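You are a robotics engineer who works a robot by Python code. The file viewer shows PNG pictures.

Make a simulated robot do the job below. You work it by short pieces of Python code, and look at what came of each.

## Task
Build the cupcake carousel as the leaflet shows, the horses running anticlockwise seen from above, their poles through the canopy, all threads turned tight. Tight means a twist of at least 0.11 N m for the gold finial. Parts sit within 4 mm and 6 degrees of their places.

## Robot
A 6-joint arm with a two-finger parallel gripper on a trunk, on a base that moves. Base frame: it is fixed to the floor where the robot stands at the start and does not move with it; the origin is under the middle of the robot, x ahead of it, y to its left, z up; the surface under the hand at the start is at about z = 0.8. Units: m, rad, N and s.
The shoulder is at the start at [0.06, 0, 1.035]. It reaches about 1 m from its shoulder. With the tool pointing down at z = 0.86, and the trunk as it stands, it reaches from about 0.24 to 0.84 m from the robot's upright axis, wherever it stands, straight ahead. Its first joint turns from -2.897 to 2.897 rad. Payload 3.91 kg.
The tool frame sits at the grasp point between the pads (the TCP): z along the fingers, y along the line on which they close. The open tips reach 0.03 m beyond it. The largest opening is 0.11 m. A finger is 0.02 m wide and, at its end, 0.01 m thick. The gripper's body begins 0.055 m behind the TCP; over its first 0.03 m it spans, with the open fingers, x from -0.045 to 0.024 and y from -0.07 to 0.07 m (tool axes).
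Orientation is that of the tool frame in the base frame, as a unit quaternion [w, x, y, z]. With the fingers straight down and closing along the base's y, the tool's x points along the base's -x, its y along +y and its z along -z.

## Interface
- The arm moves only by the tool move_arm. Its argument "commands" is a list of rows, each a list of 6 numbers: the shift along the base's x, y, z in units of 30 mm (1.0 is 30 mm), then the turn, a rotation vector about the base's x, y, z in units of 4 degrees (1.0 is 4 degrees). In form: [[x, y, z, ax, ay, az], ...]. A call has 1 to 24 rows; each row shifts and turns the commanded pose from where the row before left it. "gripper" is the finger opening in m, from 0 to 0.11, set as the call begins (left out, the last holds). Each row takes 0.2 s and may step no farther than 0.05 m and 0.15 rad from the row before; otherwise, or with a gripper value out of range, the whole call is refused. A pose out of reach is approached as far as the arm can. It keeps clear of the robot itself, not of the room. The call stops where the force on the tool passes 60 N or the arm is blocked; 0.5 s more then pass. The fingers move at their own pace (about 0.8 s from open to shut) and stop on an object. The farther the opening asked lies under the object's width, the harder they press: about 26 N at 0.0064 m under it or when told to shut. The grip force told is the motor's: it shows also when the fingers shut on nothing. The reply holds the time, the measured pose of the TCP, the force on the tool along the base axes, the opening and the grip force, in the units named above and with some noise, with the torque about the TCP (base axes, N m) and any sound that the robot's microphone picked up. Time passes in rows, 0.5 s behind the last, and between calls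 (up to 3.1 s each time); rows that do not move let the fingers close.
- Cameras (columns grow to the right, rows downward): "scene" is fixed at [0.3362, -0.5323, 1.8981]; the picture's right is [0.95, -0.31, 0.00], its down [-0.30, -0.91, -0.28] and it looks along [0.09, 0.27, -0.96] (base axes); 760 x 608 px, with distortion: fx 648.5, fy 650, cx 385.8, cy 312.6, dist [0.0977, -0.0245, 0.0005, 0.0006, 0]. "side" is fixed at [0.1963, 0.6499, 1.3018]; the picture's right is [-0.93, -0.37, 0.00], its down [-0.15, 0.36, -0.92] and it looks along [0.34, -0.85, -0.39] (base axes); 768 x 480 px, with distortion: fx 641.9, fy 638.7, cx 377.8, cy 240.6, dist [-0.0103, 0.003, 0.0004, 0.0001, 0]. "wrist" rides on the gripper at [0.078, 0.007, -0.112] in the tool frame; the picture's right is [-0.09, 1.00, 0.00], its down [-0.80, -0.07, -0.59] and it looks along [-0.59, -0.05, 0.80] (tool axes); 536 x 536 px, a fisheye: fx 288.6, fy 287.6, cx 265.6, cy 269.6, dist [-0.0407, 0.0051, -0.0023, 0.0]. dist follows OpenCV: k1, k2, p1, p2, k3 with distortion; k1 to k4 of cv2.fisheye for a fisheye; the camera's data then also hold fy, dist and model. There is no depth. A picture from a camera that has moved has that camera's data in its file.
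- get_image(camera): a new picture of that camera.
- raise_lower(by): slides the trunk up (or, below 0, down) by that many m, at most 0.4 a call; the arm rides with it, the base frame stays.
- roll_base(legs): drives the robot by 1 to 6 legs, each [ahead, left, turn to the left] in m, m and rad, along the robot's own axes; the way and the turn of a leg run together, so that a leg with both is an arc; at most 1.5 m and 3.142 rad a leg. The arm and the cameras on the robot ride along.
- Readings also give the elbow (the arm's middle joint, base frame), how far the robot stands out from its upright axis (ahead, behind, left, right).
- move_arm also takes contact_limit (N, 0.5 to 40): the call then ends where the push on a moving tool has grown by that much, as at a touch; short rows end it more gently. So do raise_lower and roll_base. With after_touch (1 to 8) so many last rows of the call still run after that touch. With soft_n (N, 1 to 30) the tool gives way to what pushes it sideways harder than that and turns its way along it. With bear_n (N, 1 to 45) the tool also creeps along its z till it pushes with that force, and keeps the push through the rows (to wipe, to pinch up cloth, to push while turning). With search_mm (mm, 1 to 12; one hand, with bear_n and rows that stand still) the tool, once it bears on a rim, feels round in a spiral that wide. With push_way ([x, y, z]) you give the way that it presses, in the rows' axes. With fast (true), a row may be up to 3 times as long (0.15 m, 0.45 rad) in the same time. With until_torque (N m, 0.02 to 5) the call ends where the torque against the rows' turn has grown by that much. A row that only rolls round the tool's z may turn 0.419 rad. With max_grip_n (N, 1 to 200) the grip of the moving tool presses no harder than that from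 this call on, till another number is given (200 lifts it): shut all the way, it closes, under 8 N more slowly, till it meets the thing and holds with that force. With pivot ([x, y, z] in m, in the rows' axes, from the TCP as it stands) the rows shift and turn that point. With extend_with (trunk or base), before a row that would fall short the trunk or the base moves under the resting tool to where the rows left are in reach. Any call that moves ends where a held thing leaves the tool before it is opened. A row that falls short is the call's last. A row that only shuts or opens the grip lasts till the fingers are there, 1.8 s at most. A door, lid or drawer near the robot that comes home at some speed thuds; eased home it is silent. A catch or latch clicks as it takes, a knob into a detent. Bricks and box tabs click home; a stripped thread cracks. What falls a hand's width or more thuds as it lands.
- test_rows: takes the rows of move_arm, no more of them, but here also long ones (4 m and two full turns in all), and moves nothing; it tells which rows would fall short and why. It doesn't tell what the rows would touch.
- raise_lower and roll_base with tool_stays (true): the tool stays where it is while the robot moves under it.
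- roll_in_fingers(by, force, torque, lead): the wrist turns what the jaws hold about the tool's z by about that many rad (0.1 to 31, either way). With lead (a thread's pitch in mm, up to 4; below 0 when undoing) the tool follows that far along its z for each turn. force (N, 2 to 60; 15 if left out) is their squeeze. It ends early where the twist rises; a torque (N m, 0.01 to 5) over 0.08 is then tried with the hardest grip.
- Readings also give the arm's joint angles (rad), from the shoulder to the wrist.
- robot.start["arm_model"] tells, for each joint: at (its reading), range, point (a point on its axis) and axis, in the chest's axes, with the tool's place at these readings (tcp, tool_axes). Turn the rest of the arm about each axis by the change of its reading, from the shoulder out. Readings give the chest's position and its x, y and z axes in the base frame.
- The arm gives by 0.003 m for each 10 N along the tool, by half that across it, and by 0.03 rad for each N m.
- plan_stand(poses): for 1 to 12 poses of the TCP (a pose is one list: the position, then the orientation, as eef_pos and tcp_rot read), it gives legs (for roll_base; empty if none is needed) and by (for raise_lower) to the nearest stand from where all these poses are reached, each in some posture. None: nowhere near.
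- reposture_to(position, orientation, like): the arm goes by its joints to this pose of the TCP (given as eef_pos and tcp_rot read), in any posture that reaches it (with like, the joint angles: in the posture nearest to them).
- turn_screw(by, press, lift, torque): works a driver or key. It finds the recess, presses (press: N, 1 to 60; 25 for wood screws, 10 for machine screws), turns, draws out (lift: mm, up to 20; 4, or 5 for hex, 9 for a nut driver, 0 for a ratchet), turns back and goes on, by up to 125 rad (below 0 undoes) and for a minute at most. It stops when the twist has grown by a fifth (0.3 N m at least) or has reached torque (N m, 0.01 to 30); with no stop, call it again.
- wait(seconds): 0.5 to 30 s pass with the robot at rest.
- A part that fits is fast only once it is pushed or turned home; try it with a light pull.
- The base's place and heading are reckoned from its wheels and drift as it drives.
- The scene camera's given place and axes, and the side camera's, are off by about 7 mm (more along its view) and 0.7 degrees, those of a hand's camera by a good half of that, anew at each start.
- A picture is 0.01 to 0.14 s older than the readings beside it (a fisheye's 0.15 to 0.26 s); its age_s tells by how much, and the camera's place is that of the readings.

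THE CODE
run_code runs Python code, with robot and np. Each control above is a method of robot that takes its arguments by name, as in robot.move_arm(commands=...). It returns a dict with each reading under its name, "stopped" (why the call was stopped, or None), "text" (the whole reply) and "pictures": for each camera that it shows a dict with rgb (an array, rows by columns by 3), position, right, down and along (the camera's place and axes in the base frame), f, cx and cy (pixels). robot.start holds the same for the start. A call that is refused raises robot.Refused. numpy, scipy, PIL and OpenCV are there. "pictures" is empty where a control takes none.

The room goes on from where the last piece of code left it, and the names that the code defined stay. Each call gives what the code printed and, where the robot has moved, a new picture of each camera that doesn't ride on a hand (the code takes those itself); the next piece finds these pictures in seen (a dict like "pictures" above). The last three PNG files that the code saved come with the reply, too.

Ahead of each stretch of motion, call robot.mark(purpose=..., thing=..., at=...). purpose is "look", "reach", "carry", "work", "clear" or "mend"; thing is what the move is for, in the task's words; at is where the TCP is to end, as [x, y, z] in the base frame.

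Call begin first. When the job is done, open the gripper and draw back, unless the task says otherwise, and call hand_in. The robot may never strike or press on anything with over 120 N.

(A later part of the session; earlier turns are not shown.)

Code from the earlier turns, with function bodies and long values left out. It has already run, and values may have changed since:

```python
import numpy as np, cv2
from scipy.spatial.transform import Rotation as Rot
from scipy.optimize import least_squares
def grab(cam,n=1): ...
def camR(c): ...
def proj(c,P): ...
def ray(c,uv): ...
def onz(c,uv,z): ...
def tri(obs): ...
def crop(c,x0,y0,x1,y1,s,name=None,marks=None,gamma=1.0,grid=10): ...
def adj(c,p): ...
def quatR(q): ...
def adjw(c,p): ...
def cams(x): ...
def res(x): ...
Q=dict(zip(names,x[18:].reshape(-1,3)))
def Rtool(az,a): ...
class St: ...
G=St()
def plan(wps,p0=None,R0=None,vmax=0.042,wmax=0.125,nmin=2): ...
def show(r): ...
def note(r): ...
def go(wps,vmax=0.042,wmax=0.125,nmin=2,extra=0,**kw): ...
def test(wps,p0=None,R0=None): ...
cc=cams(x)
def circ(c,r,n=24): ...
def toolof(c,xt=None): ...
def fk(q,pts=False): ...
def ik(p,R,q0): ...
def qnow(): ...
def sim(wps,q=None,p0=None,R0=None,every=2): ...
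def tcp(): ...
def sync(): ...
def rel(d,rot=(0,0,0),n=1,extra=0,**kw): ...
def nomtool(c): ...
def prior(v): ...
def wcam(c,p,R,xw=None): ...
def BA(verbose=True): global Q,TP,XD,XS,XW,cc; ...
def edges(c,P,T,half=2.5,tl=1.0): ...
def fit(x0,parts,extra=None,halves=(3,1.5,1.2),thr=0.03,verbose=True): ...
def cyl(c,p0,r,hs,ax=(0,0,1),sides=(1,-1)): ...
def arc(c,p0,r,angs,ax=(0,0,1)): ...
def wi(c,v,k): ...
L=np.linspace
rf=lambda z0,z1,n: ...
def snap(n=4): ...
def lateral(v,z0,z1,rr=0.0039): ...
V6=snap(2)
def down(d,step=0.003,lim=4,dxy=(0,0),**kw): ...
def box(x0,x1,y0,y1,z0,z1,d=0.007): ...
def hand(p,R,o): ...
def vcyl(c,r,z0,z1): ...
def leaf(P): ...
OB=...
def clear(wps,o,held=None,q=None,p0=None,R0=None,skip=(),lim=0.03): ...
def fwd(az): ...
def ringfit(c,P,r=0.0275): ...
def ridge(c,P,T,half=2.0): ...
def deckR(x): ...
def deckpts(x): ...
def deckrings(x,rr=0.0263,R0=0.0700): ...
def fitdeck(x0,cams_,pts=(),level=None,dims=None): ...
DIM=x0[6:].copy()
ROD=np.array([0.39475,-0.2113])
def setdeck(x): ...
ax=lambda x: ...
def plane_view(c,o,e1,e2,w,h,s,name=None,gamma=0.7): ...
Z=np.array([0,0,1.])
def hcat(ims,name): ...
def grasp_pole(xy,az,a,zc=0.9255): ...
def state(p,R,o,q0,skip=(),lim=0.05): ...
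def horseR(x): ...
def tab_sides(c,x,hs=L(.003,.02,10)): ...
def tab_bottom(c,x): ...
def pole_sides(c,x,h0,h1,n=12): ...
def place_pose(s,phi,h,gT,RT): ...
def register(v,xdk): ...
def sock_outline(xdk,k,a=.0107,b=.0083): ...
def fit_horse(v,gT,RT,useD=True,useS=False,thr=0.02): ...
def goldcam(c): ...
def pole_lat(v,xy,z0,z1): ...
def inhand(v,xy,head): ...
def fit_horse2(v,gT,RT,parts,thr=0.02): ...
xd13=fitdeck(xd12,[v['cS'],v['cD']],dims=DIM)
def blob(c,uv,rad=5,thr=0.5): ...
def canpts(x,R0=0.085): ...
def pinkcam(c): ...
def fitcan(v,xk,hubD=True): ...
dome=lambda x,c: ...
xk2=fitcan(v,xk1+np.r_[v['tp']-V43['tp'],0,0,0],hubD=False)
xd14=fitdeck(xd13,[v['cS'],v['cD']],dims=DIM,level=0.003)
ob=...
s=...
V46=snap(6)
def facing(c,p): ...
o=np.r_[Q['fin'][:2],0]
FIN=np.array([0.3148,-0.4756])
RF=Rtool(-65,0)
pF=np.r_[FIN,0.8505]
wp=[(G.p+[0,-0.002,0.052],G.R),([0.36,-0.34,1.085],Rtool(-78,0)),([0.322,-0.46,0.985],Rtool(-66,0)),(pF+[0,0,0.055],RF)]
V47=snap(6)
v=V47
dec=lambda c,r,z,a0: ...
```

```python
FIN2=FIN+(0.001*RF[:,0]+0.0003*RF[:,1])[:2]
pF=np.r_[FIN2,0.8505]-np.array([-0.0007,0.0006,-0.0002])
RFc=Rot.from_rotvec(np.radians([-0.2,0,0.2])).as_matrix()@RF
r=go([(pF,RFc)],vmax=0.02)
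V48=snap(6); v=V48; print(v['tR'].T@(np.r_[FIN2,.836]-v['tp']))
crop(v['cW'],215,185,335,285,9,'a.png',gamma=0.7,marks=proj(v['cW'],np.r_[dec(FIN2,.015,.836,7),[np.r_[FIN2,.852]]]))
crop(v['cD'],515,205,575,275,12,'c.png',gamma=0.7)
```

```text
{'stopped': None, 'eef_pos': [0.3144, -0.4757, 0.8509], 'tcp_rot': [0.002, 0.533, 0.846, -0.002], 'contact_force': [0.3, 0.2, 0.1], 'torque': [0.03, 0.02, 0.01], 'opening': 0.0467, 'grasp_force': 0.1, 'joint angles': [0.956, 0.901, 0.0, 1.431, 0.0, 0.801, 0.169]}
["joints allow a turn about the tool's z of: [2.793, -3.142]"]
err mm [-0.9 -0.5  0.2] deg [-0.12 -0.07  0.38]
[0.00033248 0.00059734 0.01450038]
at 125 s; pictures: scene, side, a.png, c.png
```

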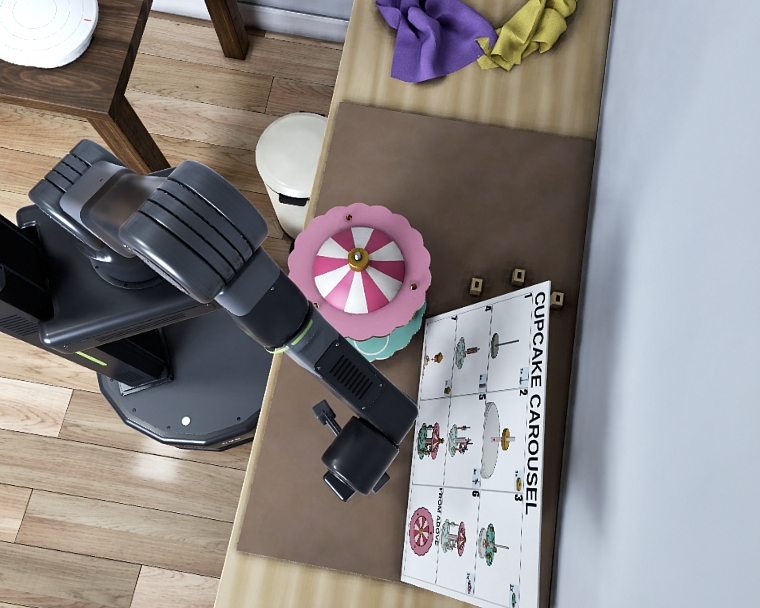

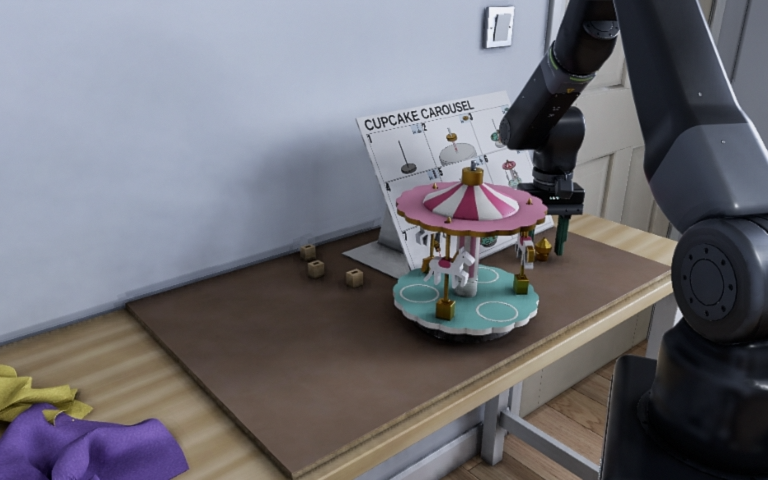

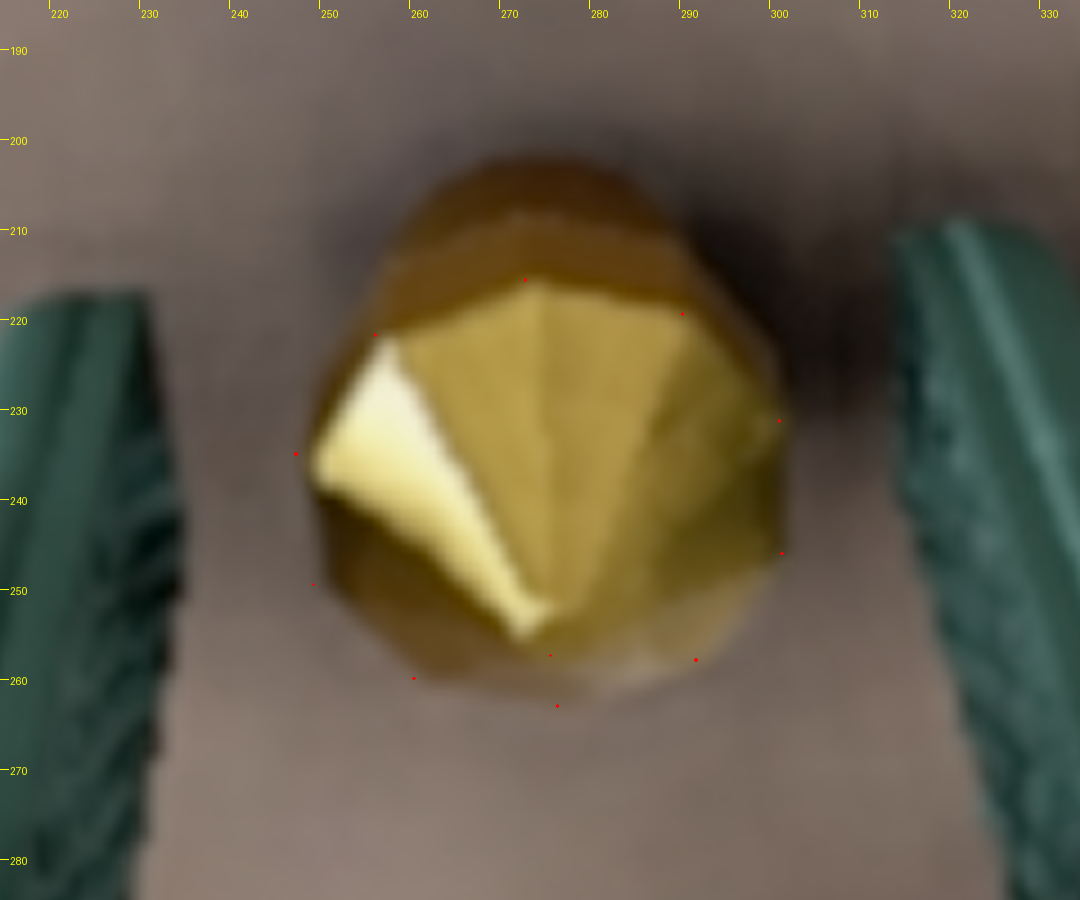

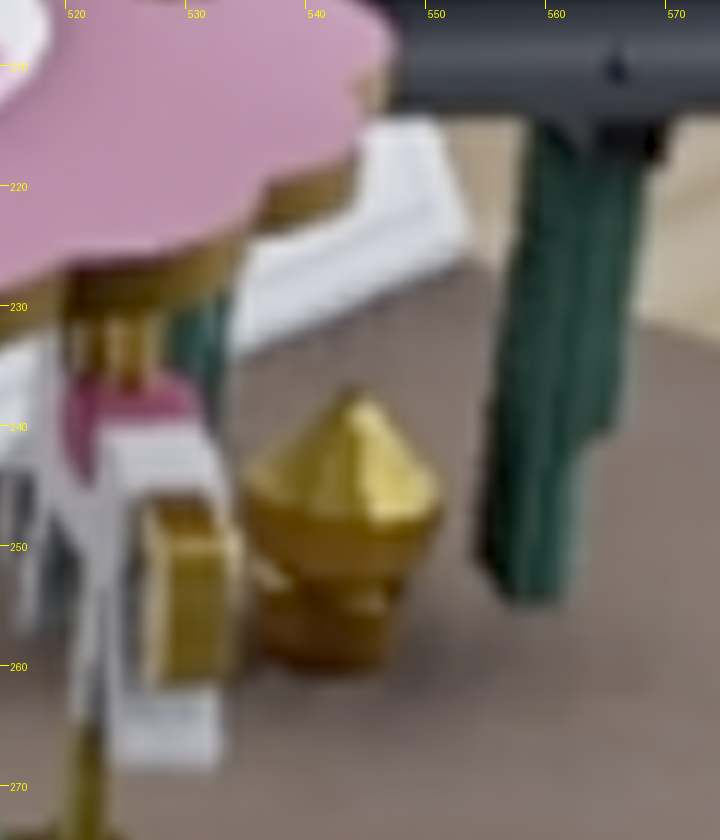

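```python
r=rel(0.001*RF[:,1]+0.0003*RF[:,0],gripper=0.0,extra=3)
V49=snap(4); v=V49
gF=np.array([0,0,v['tp'][2]-0.8085]); print(gF)
heldF=np.r_[circ([0,0,0],.0105,12),circ([0,0,-0.027],.015,12)]+gF
topF=np.array([0.3947,-0.2116,1.055+0.008+gF[2]])-np.array([-0.0007,0.0009,0])
wp=[(G.p+[0.004,0.012,0.11],RF),([0.35,-0.375,1.085],RF),(topF+[-0.01,-0.04,0.012],RF),(topF,RF)]
q=clear(wp,0.028,held=heldF,skip=('fin',))
if 0.024<r['opening']<0.031:
    robot.mark(purpose='carry',thing='gold finial',at=(topF-[0,0,0.008]).tolist())
    r=go(wp,vmax=0.036)
    V50=snap(8); v=V50
    hcat([crop(V49['cW'],225,175,325,285,6.5,gamma=0.7),crop(v['cW'],225,175,325,285,6.5,gamma=0.7)],'a.png')
    crop(v['cD'],445,110,505,195,12,'c.png',gamma=0.7)
```

```text
{'stopped': None, 'eef_pos': [0.3146, -0.4753, 0.8511], 'tcp_rot': [0.001, 0.533, 0.846, -0.001], 'contact_force': [-0.5, 0.1, 0.4], 'torque': [0.0, -0.02, -0.01], 'opening': 0.0286, 'grasp_force': 26.0, 'joint angles': [0.956, 0.901, 0.0, 1.431, 0.0, 0.806, 0.171]}
['mean force: [0.12, 0.43, 0.06]', "joints allow a turn about the tool's z of: [2.793, -3.142]"]
[0.         0.         0.04210111]
rows 12 / 40 near: {'hand-rod': (22, 39), 'held-rod': (9, 39), 'hand-mat': (12, 0), 'held-mat': (0, 0), 'held-chub': (20, 39)}
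 q min [ 0.4   0.26  1.39 -0.    0.81  0.18  0.  ] max [ 0.95  0.9   1.61 -0.    1.32  0.73  0.  ] end [ 0.4   0.26  1.61 -0.    1.28  0.73]
{'stopped': None, 'eef_pos': [0.3952, -0.2122, 1.1041], 'tcp_rot': [0.0, 0.537, 0.843, 0.001], 'contact_force': [-0.2, 0.3, -0.9], 'torque': [0.0, 0.03, 0.02], 'opening': 0.0286, 'grasp_force': 25.9, 'joint angles': [0.4, 0.257, 0.0, 1.611, 0.002, 1.271, 0.735]}
["joints allow a turn about the tool's z of: [2.269, -3.665]"]
err mm [-0.2  0.3 -1. ] deg [ 0.1  -0.06  0.  ]
at 130 s; pictures: scene, side, a.png, c.png
```

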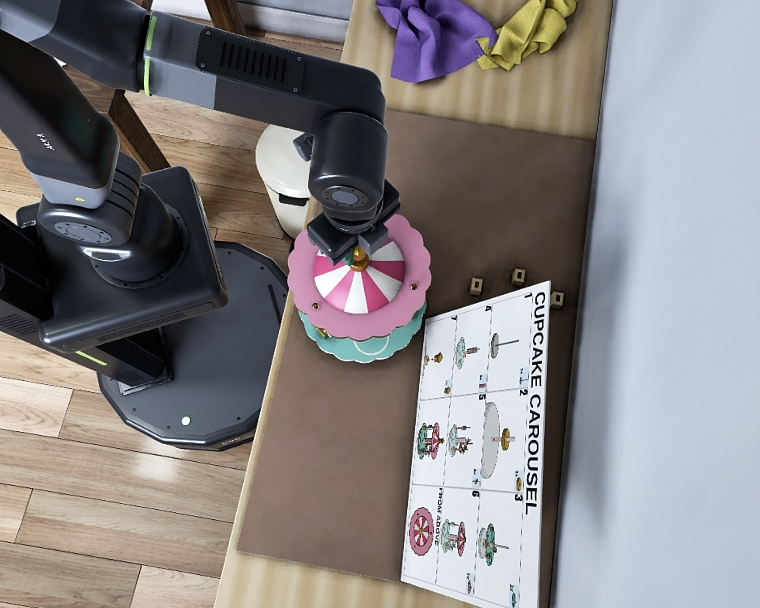

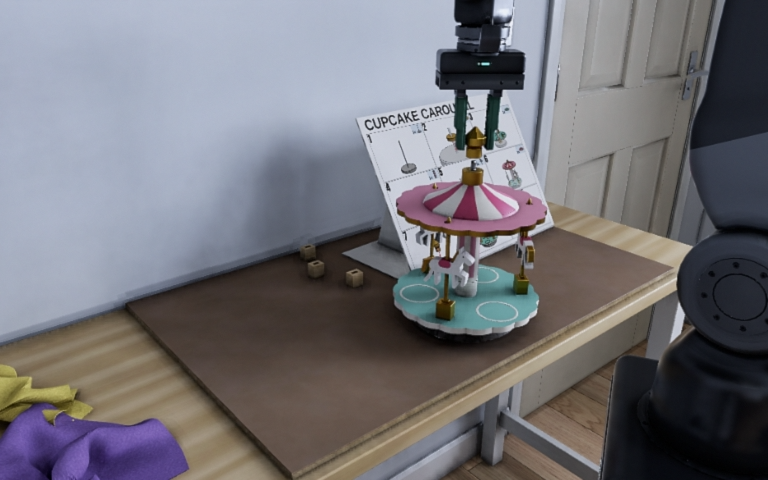

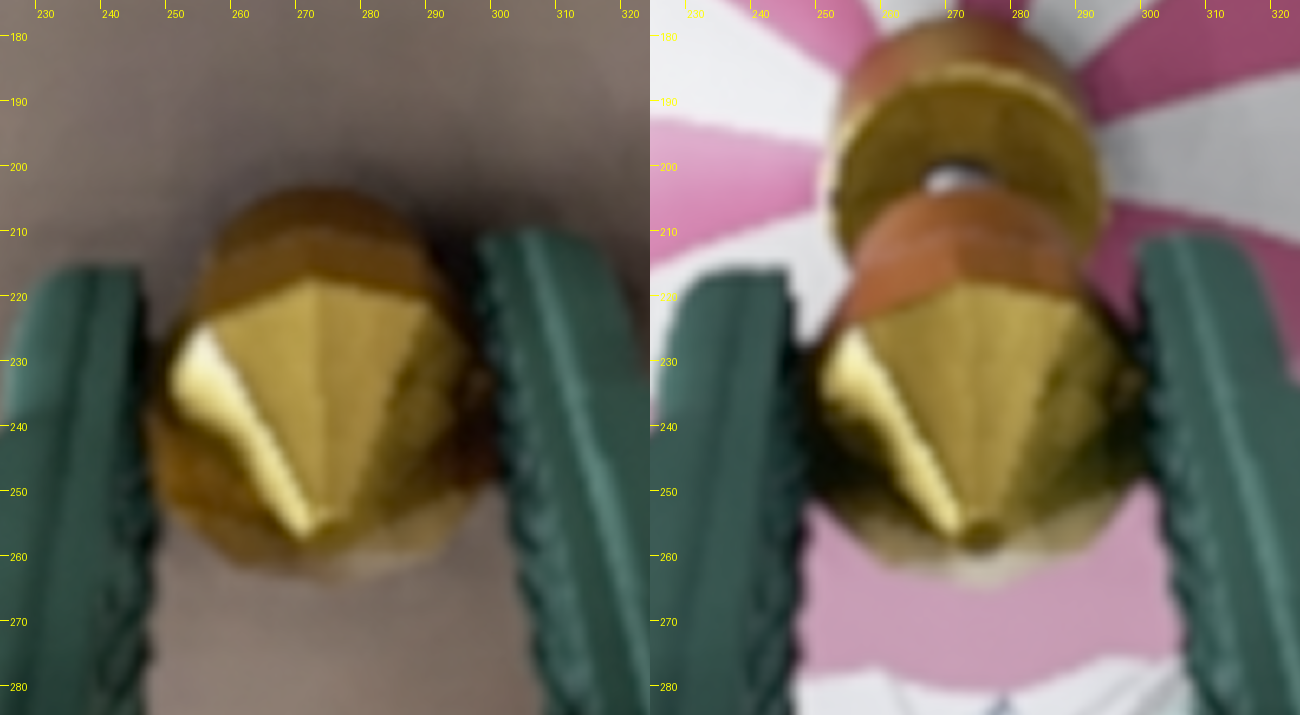

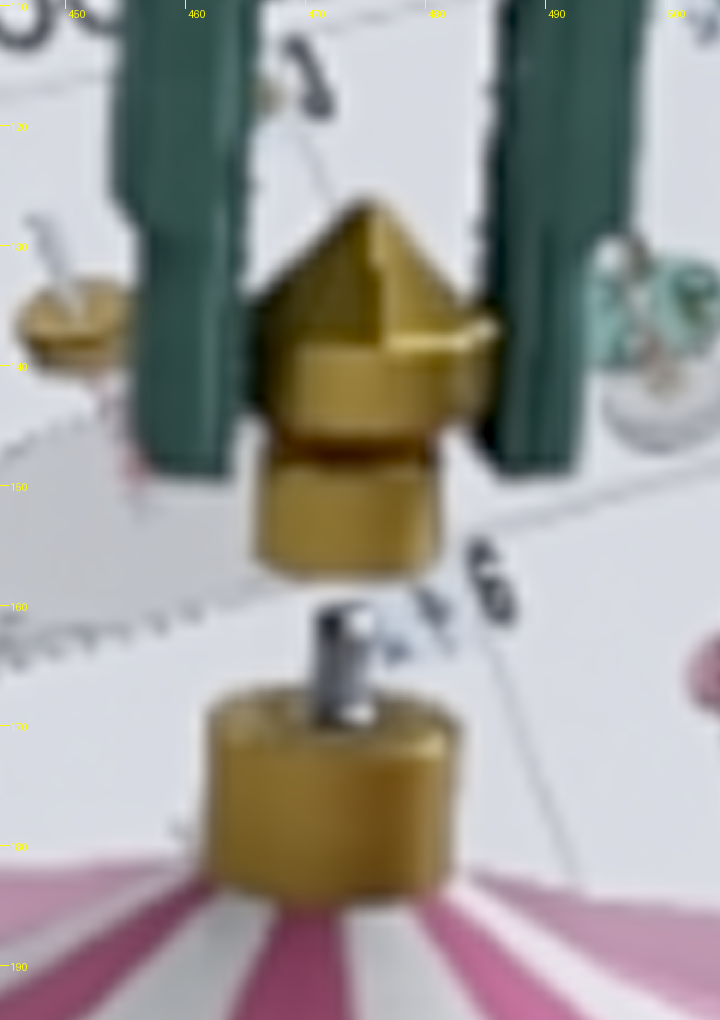

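```python
v=V50
S7,D7=V47['cS'],V47['cD']
xhub=fit([.3947,-.2112,1.0428,.015],[(goldcam(S7),lambda x,c:arc(c,x[:3],x[3],L(100,260,20))),(D7,lambda x,c:cyl(c,x[:3],x[3],L(-.014,-.004,10))),(D7,lambda x,c:arc(c,x[:3],x[3],np.r_[L(110,150,6),L(215,250,6)]))]); print('hub fixed cams',xhub.round(5)); o=fit.ob
# rod against hub, from the hand picture taken on letting go of the canopy
c=V46['cW']; xh6=fit(np.r_[xhub[:2],.015],[(c,lambda x,c:arc(c,[x[0],x[1],xhub[2]],x[2],L(100,260,20))),(c,lambda x,c:arc(c,[x[0],x[1],xhub[2]-.0195],x[2],L(-55,55,16)))],halves=(3,2,1.2)); rt=onz(c,(274.6,260.3),1.0555); print('rod-hub',(rt[:2]-xh6[:2])*1000,xh6); o6=fit.ob
c=v['cW']; xh0=fit(np.r_[xhub[:2],.015],[(c,lambda x,c:arc(c,[x[0],x[1],xhub[2]-.0195],x[2],L(-55,55,16))),(c,lambda x,c:cyl(c,[x[0],x[1],xhub[2]],x[2],L(-.012,0,6)))],halves=(3,2,1.2),extra=lambda x:[(x[2]-xh6[2])/1e-4]); print('hub, hand cam',xh0); o0=fit.ob
b0=v['tp']+v['tR']@gF
xf=fit(np.r_[b0,.0107],[(v['cD'],lambda x,c:cyl(c,x[:3],x[3],L(.002,.008,8))),(v['cD'],lambda x,c:arc(c,x[:3],x[3],L(-50,50,10))),(c,lambda x,c:arc(c,x[:3],x[3],L(-60,60,14)))],extra=lambda x:[(x[1]-b0[1])/0.0005]); print('finial',xf.round(5),b0.round(5))
rodw=xh0[:2]+(rt[:2]-xh6[:2]); print('rod-finial by hand cam',(rodw-xf[:2])*1000,(rodw-b0[:2])*1000,' side cam x',(0.3947-xf[0])*1000)
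hcat([crop(V46['cW'],235,195,315,280,8,gamma=0.7,marks=np.concatenate(o6+[[(274.6,260.3)]])),crop(c,235,165,315,250,8,gamma=0.7,marks=np.concatenate(o0+fit.ob[2:]))],'a.png')
crop(v['cS'],335,225,385,280,14,'b.png',gamma=0.7,marks=proj(v['cS'],np.r_[circ(xf[:3],.0107),circ(xhub[:3],.015)]))
```

```text
n/median/rms [(20, 0.03, 0.33), (20, 0.0, 0.08), (12, 0.02, 0.11)]
hub fixed cams [ 0.39513 -0.21264  1.04252  0.01483]
n/median/rms [(20, 0.0, 0.25), (13, 0.0, 0.23)]
rod-hub [-0.69990463 -0.53629411] [ 0.39501319 -0.21138072  0.01467998]
n/median/rms [(16, 0.04, 0.37), (10, 0.05, 0.39)]
hub, hand cam [ 0.39536574 -0.21087946  0.01406597]
n/median/rms [(16, -0.03, 0.1), (9, 0.03, 0.22), (10, 0.0, 0.44)]
finial [ 0.39516 -0.21246  1.06177  0.011  ] [ 0.39473 -0.212    1.06218]
rod-finial by hand cam [-0.49657846  1.04383854] [-0.06048918  0.58422863]  side cam x -0.4624120111078045
at 130 s; pictures: a.png, b.png
```

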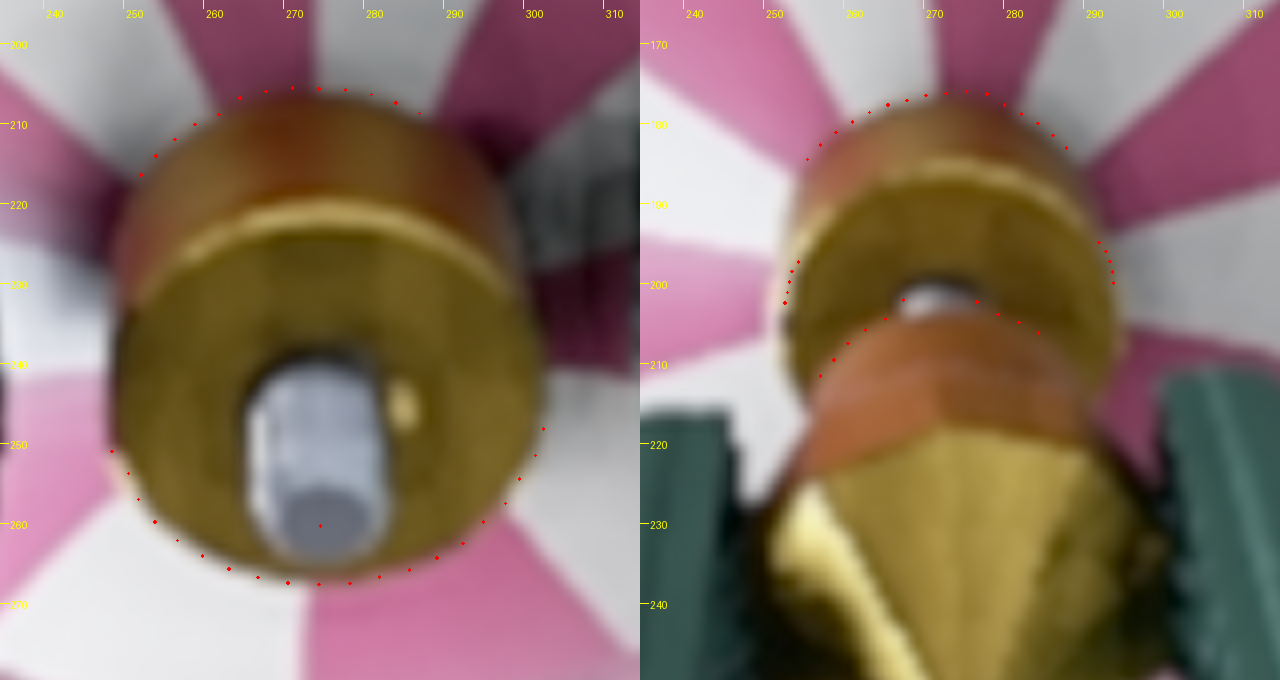

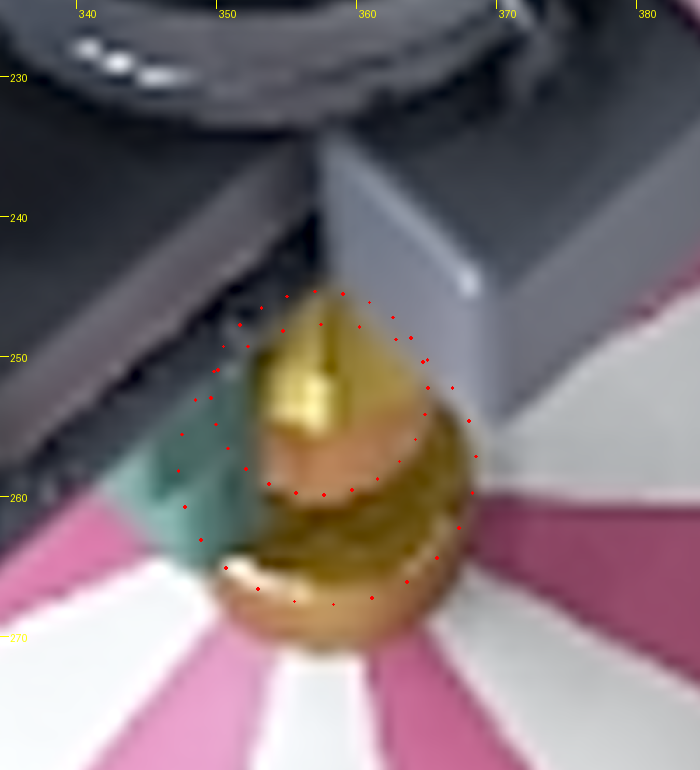

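```python
r=down(0.016,0.002,3,dxy=(-0.0004,0.001))
V51=snap(6); v=V51; print('sank',V50['tp'][2]-v['tp'][2])
hcat([crop(v['cD'],450,120,500,190,12,gamma=0.7),crop(v['cW'],225,175,325,285,7,gamma=0.7)],'a.png')
```

```text
{'stopped': "stopped in row 8: the force on the tool changed by as much as was asked; the commanded pose now lies on the row's line, as far along as the tool got", 'eef_pos': [0.3944, -0.2105, 1.0923], 'tcp_rot': [0.0, 0.537, 0.843, 0.001], 'contact_force': [1.6, 0.2, -1.8], 'torque': [0.02, -0.03, -0.01], 'opening': 0.0286, 'grasp_force': 26.0, 'joint angles': [0.398, 0.267, 0.0, 1.637, 0.002, 1.236, 0.737]}
["joints allow a turn about the tool's z of: [2.269, -3.665]", "stopped in row 8: the force on the tool changed by as much as was asked; the commanded pose now lies on the row's line, as far along as the tool got"]
sank 0.012801145977181294
at 132 s; pictures: scene, side, a.png
```

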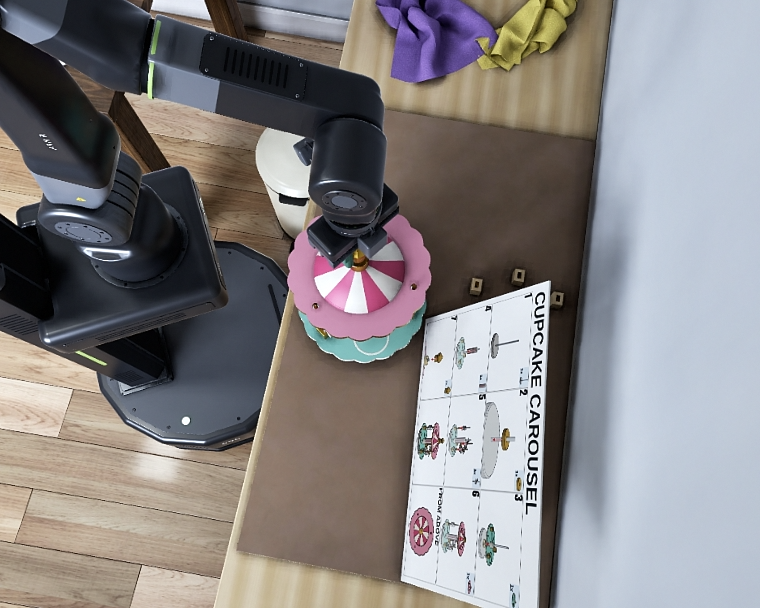

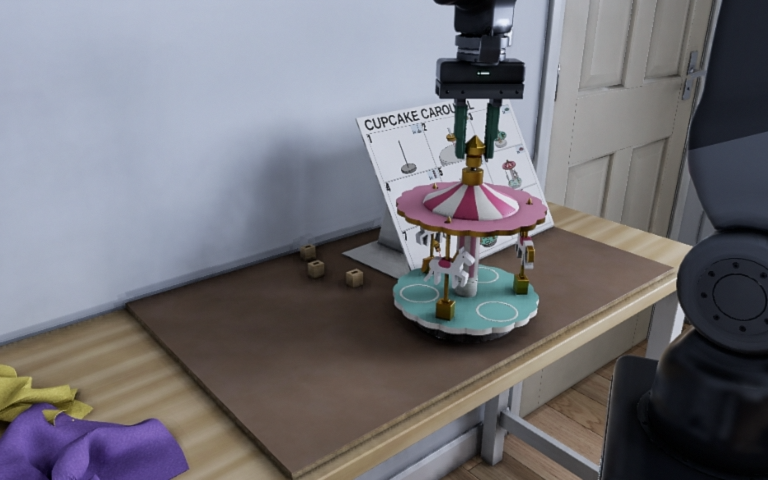

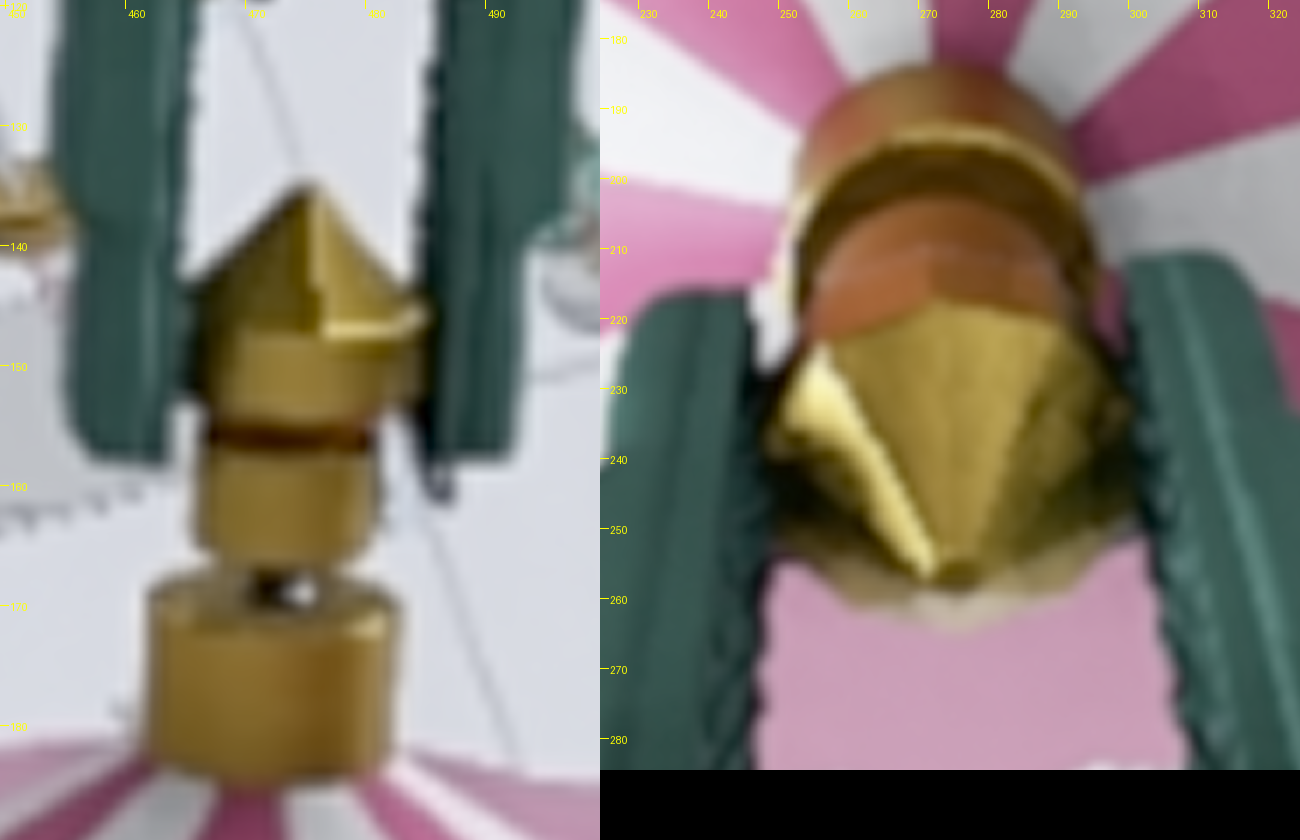

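```python
robot.mark(purpose='work',thing='gold finial',at=[0.3947,-0.2116,1.086])
r=robot.roll_in_fingers(by=12.6,force=15,torque=0.16,lead=1.5); note(r)
G.p=G.mp.copy(); G.R=G.mR.copy()
V52=snap(6); v=V52; print('tool sank',V51['tp'][2]-v['tp'][2])
hcat([crop(V51['cD'],450,120,500,190,12,gamma=0.7),crop(v['cD'],450,120,500,190,12,gamma=0.7)],'a.png')
crop(v['cW'],215,165,335,285,7,'b.png',gamma=0.7)
```

```text
{'stopped': None, 'eef_pos': [0.3939, -0.2105, 1.0916], 'tcp_rot': [0.004, 0.553, 0.833, 0.004], 'contact_force': [-0.1, 0.0, 0.1], 'torque': [-0.01, 0.01, -0.02], 'opening': 0.0449, 'grasp_force': 0.1, 'joint angles': [0.4, 0.267, 0.0, 1.644, 0.007, 1.223, 0.768]}
['mean force: [-0.07, 0.1, -0.36]', 'fingers rolled: 12.601', 'strokes: 6']
tool sank 0.0011625224214550922
at 180 s; pictures: scene, side, a.png, b.png
```

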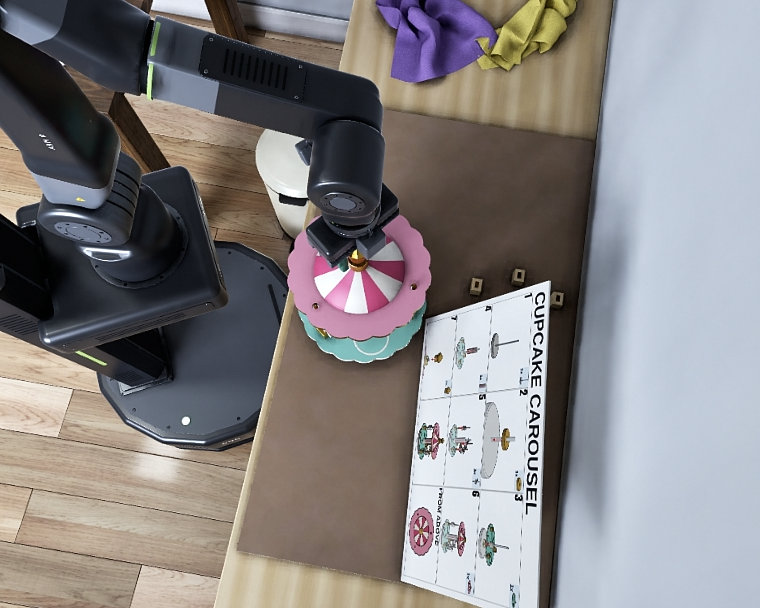

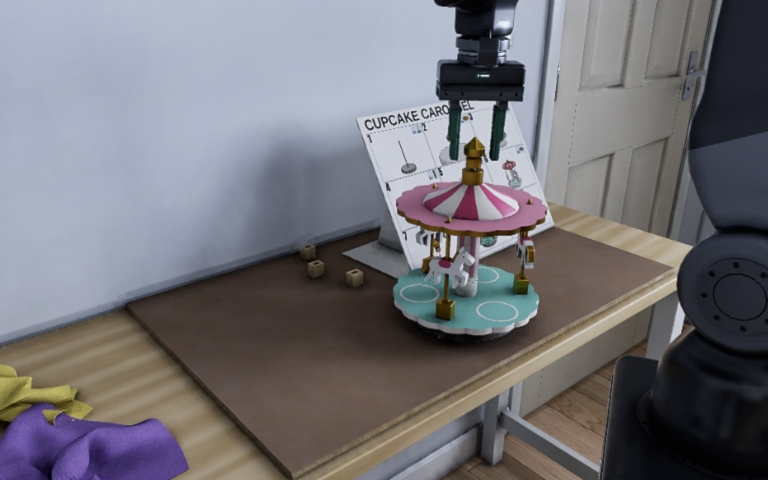

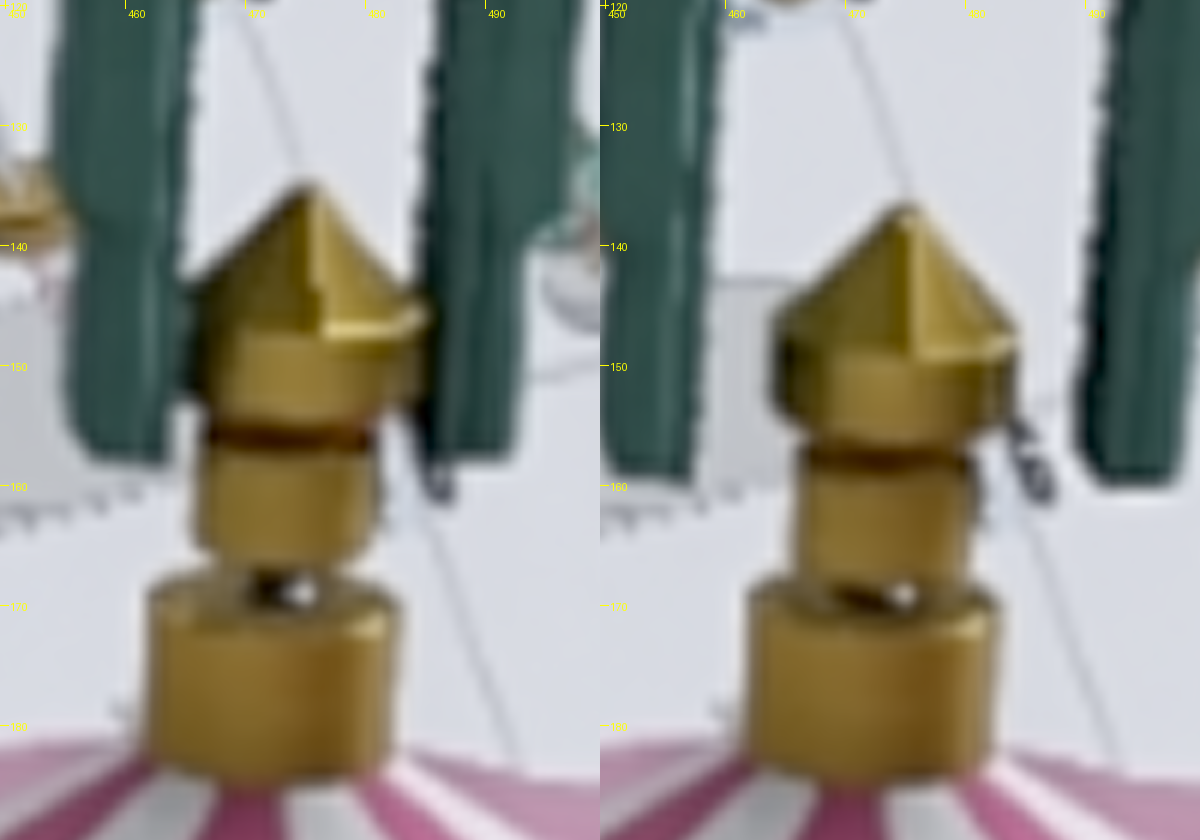

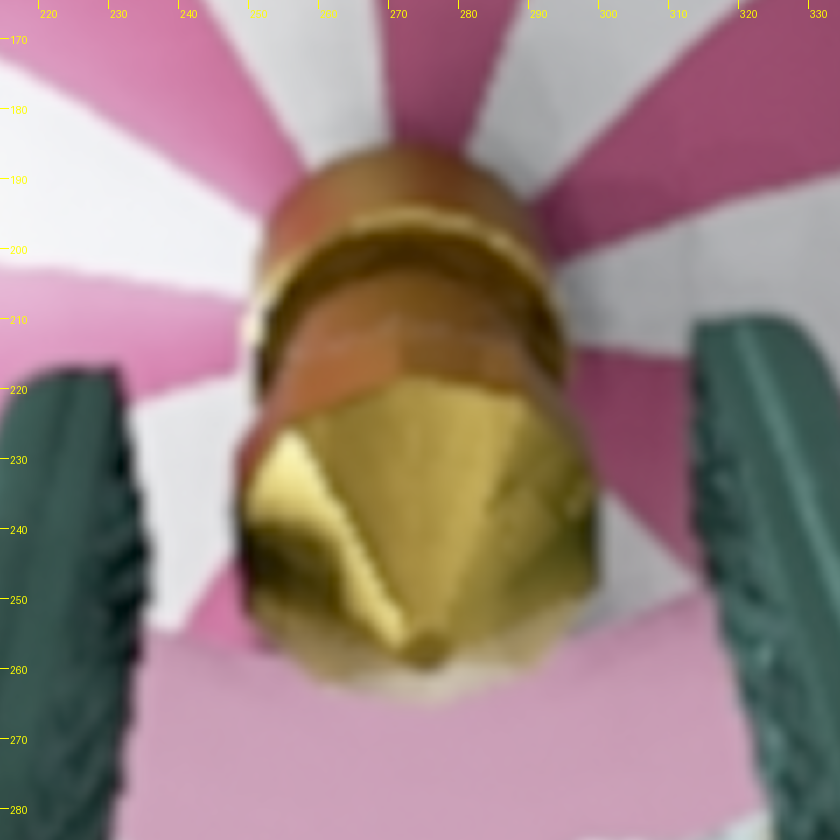

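```python
r=robot.roll_in_fingers(by=28,force=15,torque=0.16,lead=1.25); note(r); print(r['text'])
G.p=G.mp.copy(); G.R=G.mR.copy()
V53=snap(6); v=V53; print('tool sank',V51['tp'][2]-v['tp'][2])
hcat([crop(V52['cD'],450,120,500,190,12,gamma=0.7),crop(v['cD'],450,120,500,190,12,gamma=0.7)],'a.png')
crop(v['cD'],385,130,565,350,5.5,'b.png',gamma=0.7)
```

```text
{'stopped': 'the twist at the wrist rose to the torque asked for', 'eef_pos': [0.3937, -0.2119, 1.0878], 'tcp_rot': [0.002, 0.08, 0.997, 0.009], 'contact_force': [-0.6, -0.5, -0.3], 'torque': [0.0, -0.02, 0.0], 'opening': 0.0449, 'grasp_force': 0.0, 'joint angles': [0.407, 0.274, 0.0, 1.639, 0.019, 1.229, -0.253]}
['mean force: [0.27, 0.41, 0.46]', 'fingers rolled: 12.113', 'strokes: 7', 'stopped: the twist at the wrist rose to the torque asked for']
time_s: 239.1
eef_pos: [0.3937, -0.2119, 1.0878]
tcp_rot: [0.002, 0.08, 0.997, 0.009]
contact_force: [-0.6, -0.5, -0.3]
mean force: [0.27, 0.41, 0.46]
torque: [0.0, -0.02, 0.0]
opening: 0.0449
grasp_force: 0.0
joint angles: [0.407, 0.274, 0.0, 1.639, 0.019, 1.229, -0.253]
elbow: [0.1251, -0.0276, 1.4611]
trunk travel left (down, up): [-0.45, 0.09]
robot x, y, heading: [0.0011, -0.0022, 0.002]
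stands out: [0.47, 0.28, 0.28, 0.28]
chest position: [0.0009, 0.0002, 1.0347]
chest axes: [[1.0, 0.0, -0.0004], [0.0, 1.0, 0.0005], [0.0004, -0.0005, 1.0]]
fingers rolled: 12.113
strokes: 7
stopped: the twist at the wrist rose to the torque asked for
tool sank 0.0038126376877740675
at 239 s; pictures: scene, side, a.png, b.png
```

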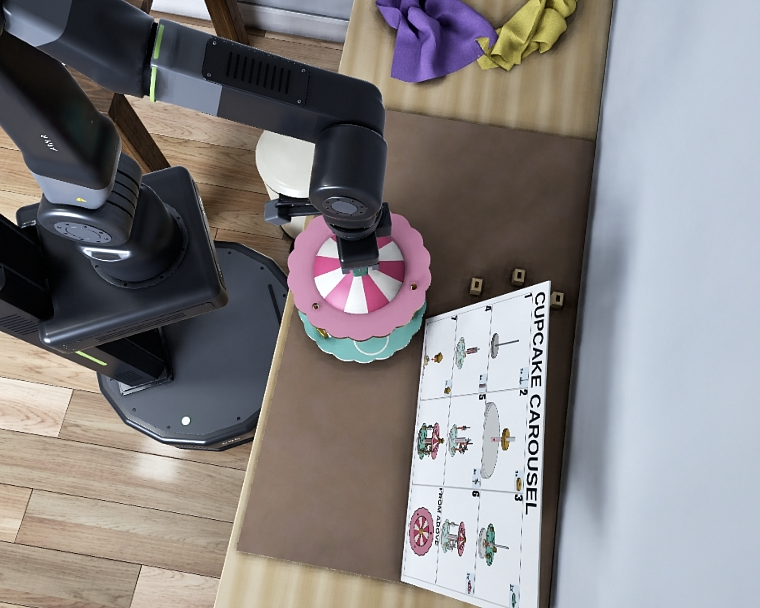

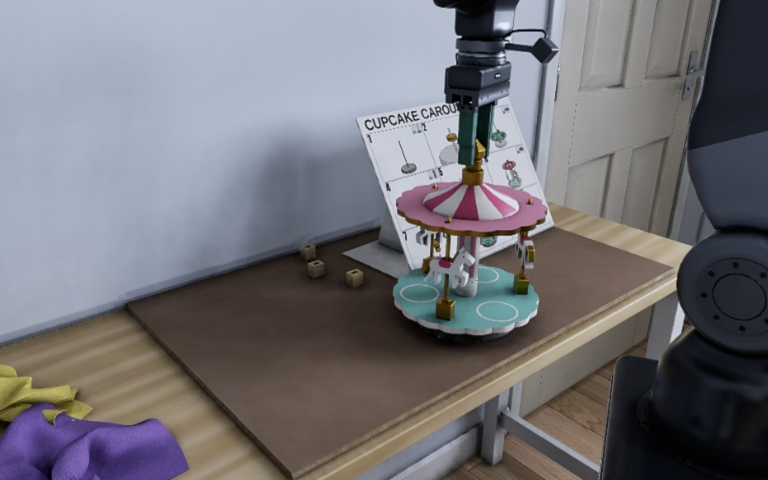

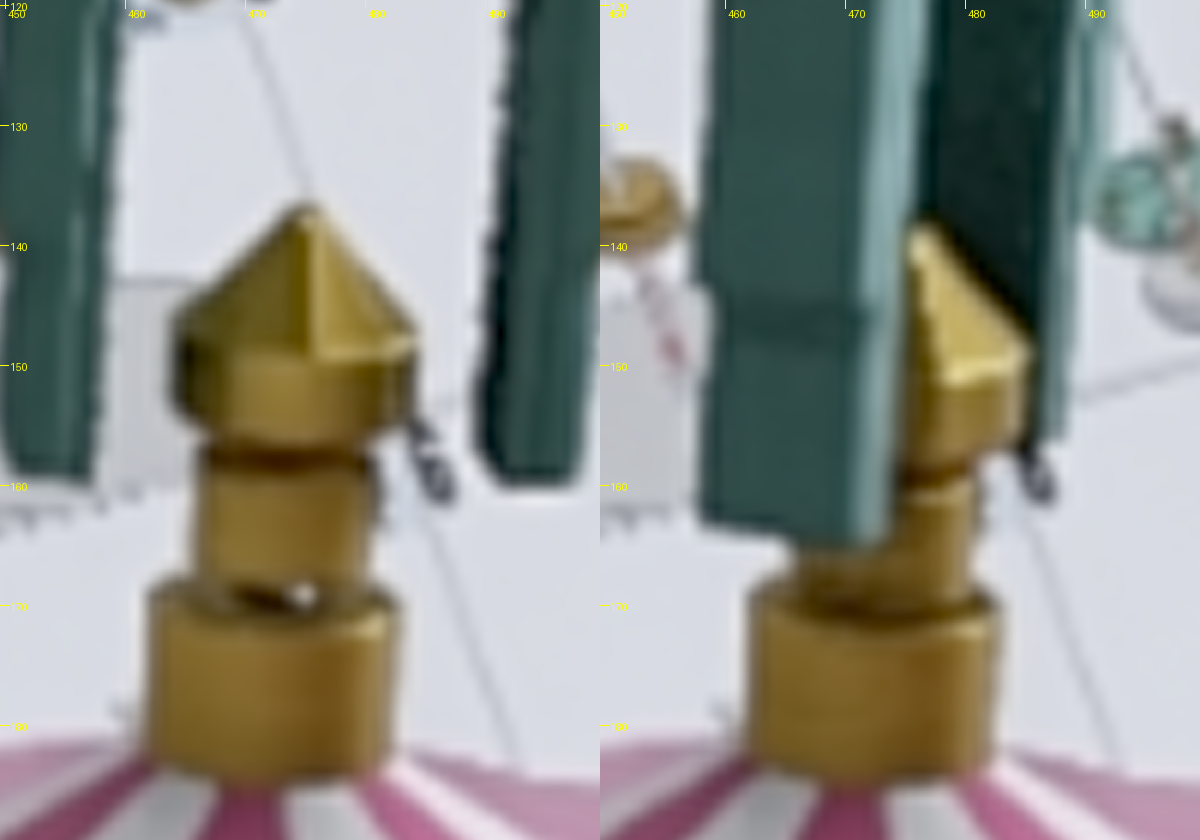

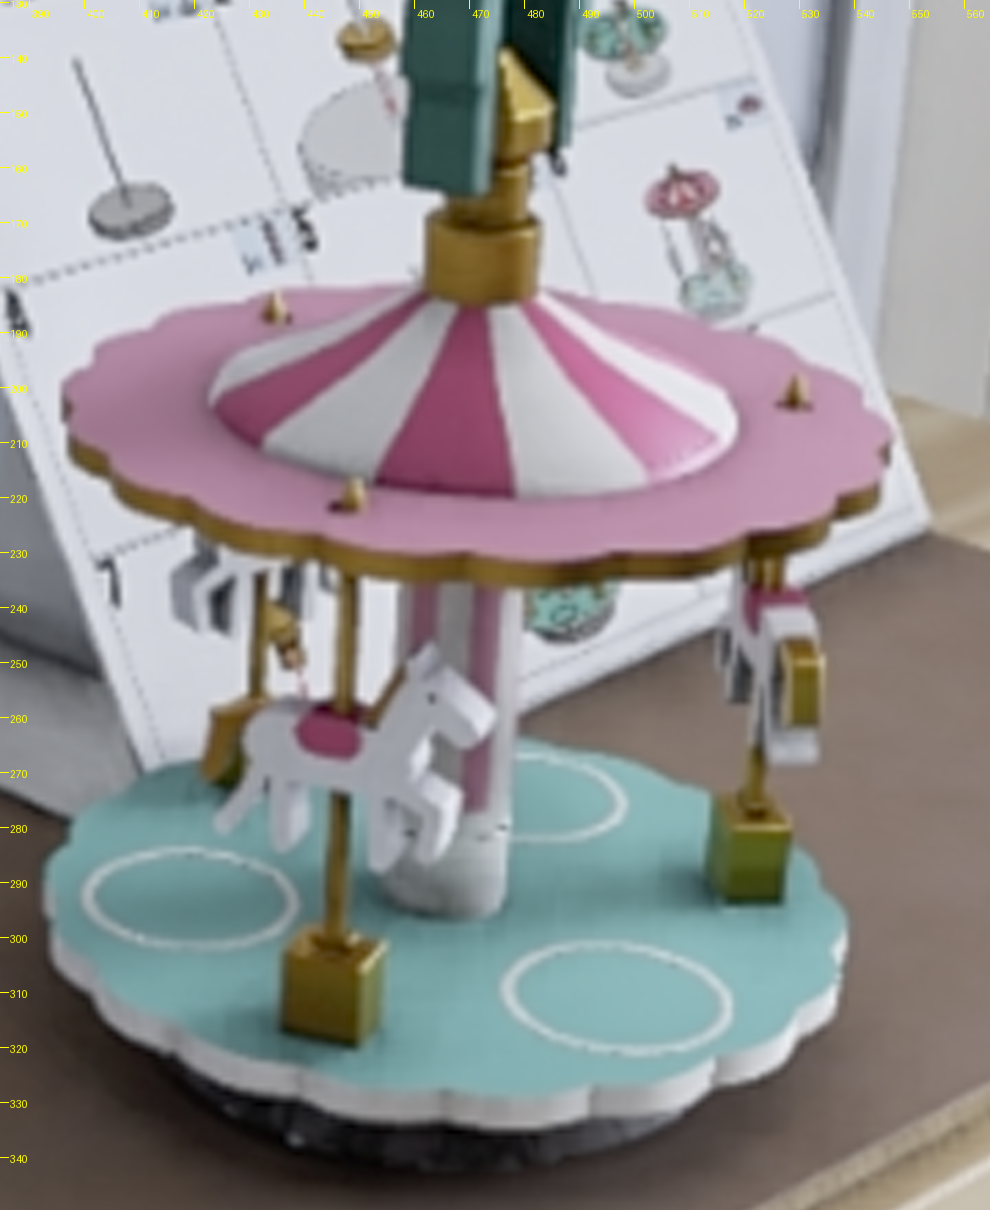

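```python
end=np.array([0.37,-0.09,1.20])
robot.mark(purpose='clear',thing='gold finial',at=end.tolist())
r=go([(G.p+[0,0,0.055],G.R),(end,G.R)],vmax=0.032,gripper=0.07)
V54=snap(8); v=V54
xd15=fitdeck(xd14,[v['cS'],v['cD']],dims=DIM,level=0.005)
crop(v['cD'],385,120,565,350,5.5,'a.png',gamma=0.7)
crop(v['cS'],275,190,445,375,6.5,'b.png',gamma=0.7)
crop(v['cW'],0,0,536,330,2.4,'c.png',gamma=0.8,grid=20)
```

```text
{'stopped': None, 'eef_pos': [0.3703, -0.0903, 1.2005], 'tcp_rot': [0.002, 0.08, 0.997, 0.009], 'contact_force': [-0.5, 0.2, -0.6], 'torque': [0.0, 0.02, 0.03], 'opening': 0.07, 'grasp_force': 0.1, 'joint angles': [0.089, 0.016, 0.0, 1.58, 0.017, 1.541, 0.072]}
["joints allow a turn about the tool's z of: [2.793, -2.967]"]
err mm [ 0.3 -0.3  0.5] deg [0. 0. 0.]
[(30, 0.1), (151, 0.1)] []
deck [ 0.39389 -0.21249  0.84872] tilt deg [-0.    0.04] angle A -34.85 [0.02833 0.06998]
at 241 s; pictures: scene, side, a.png, b.png, c.png
```

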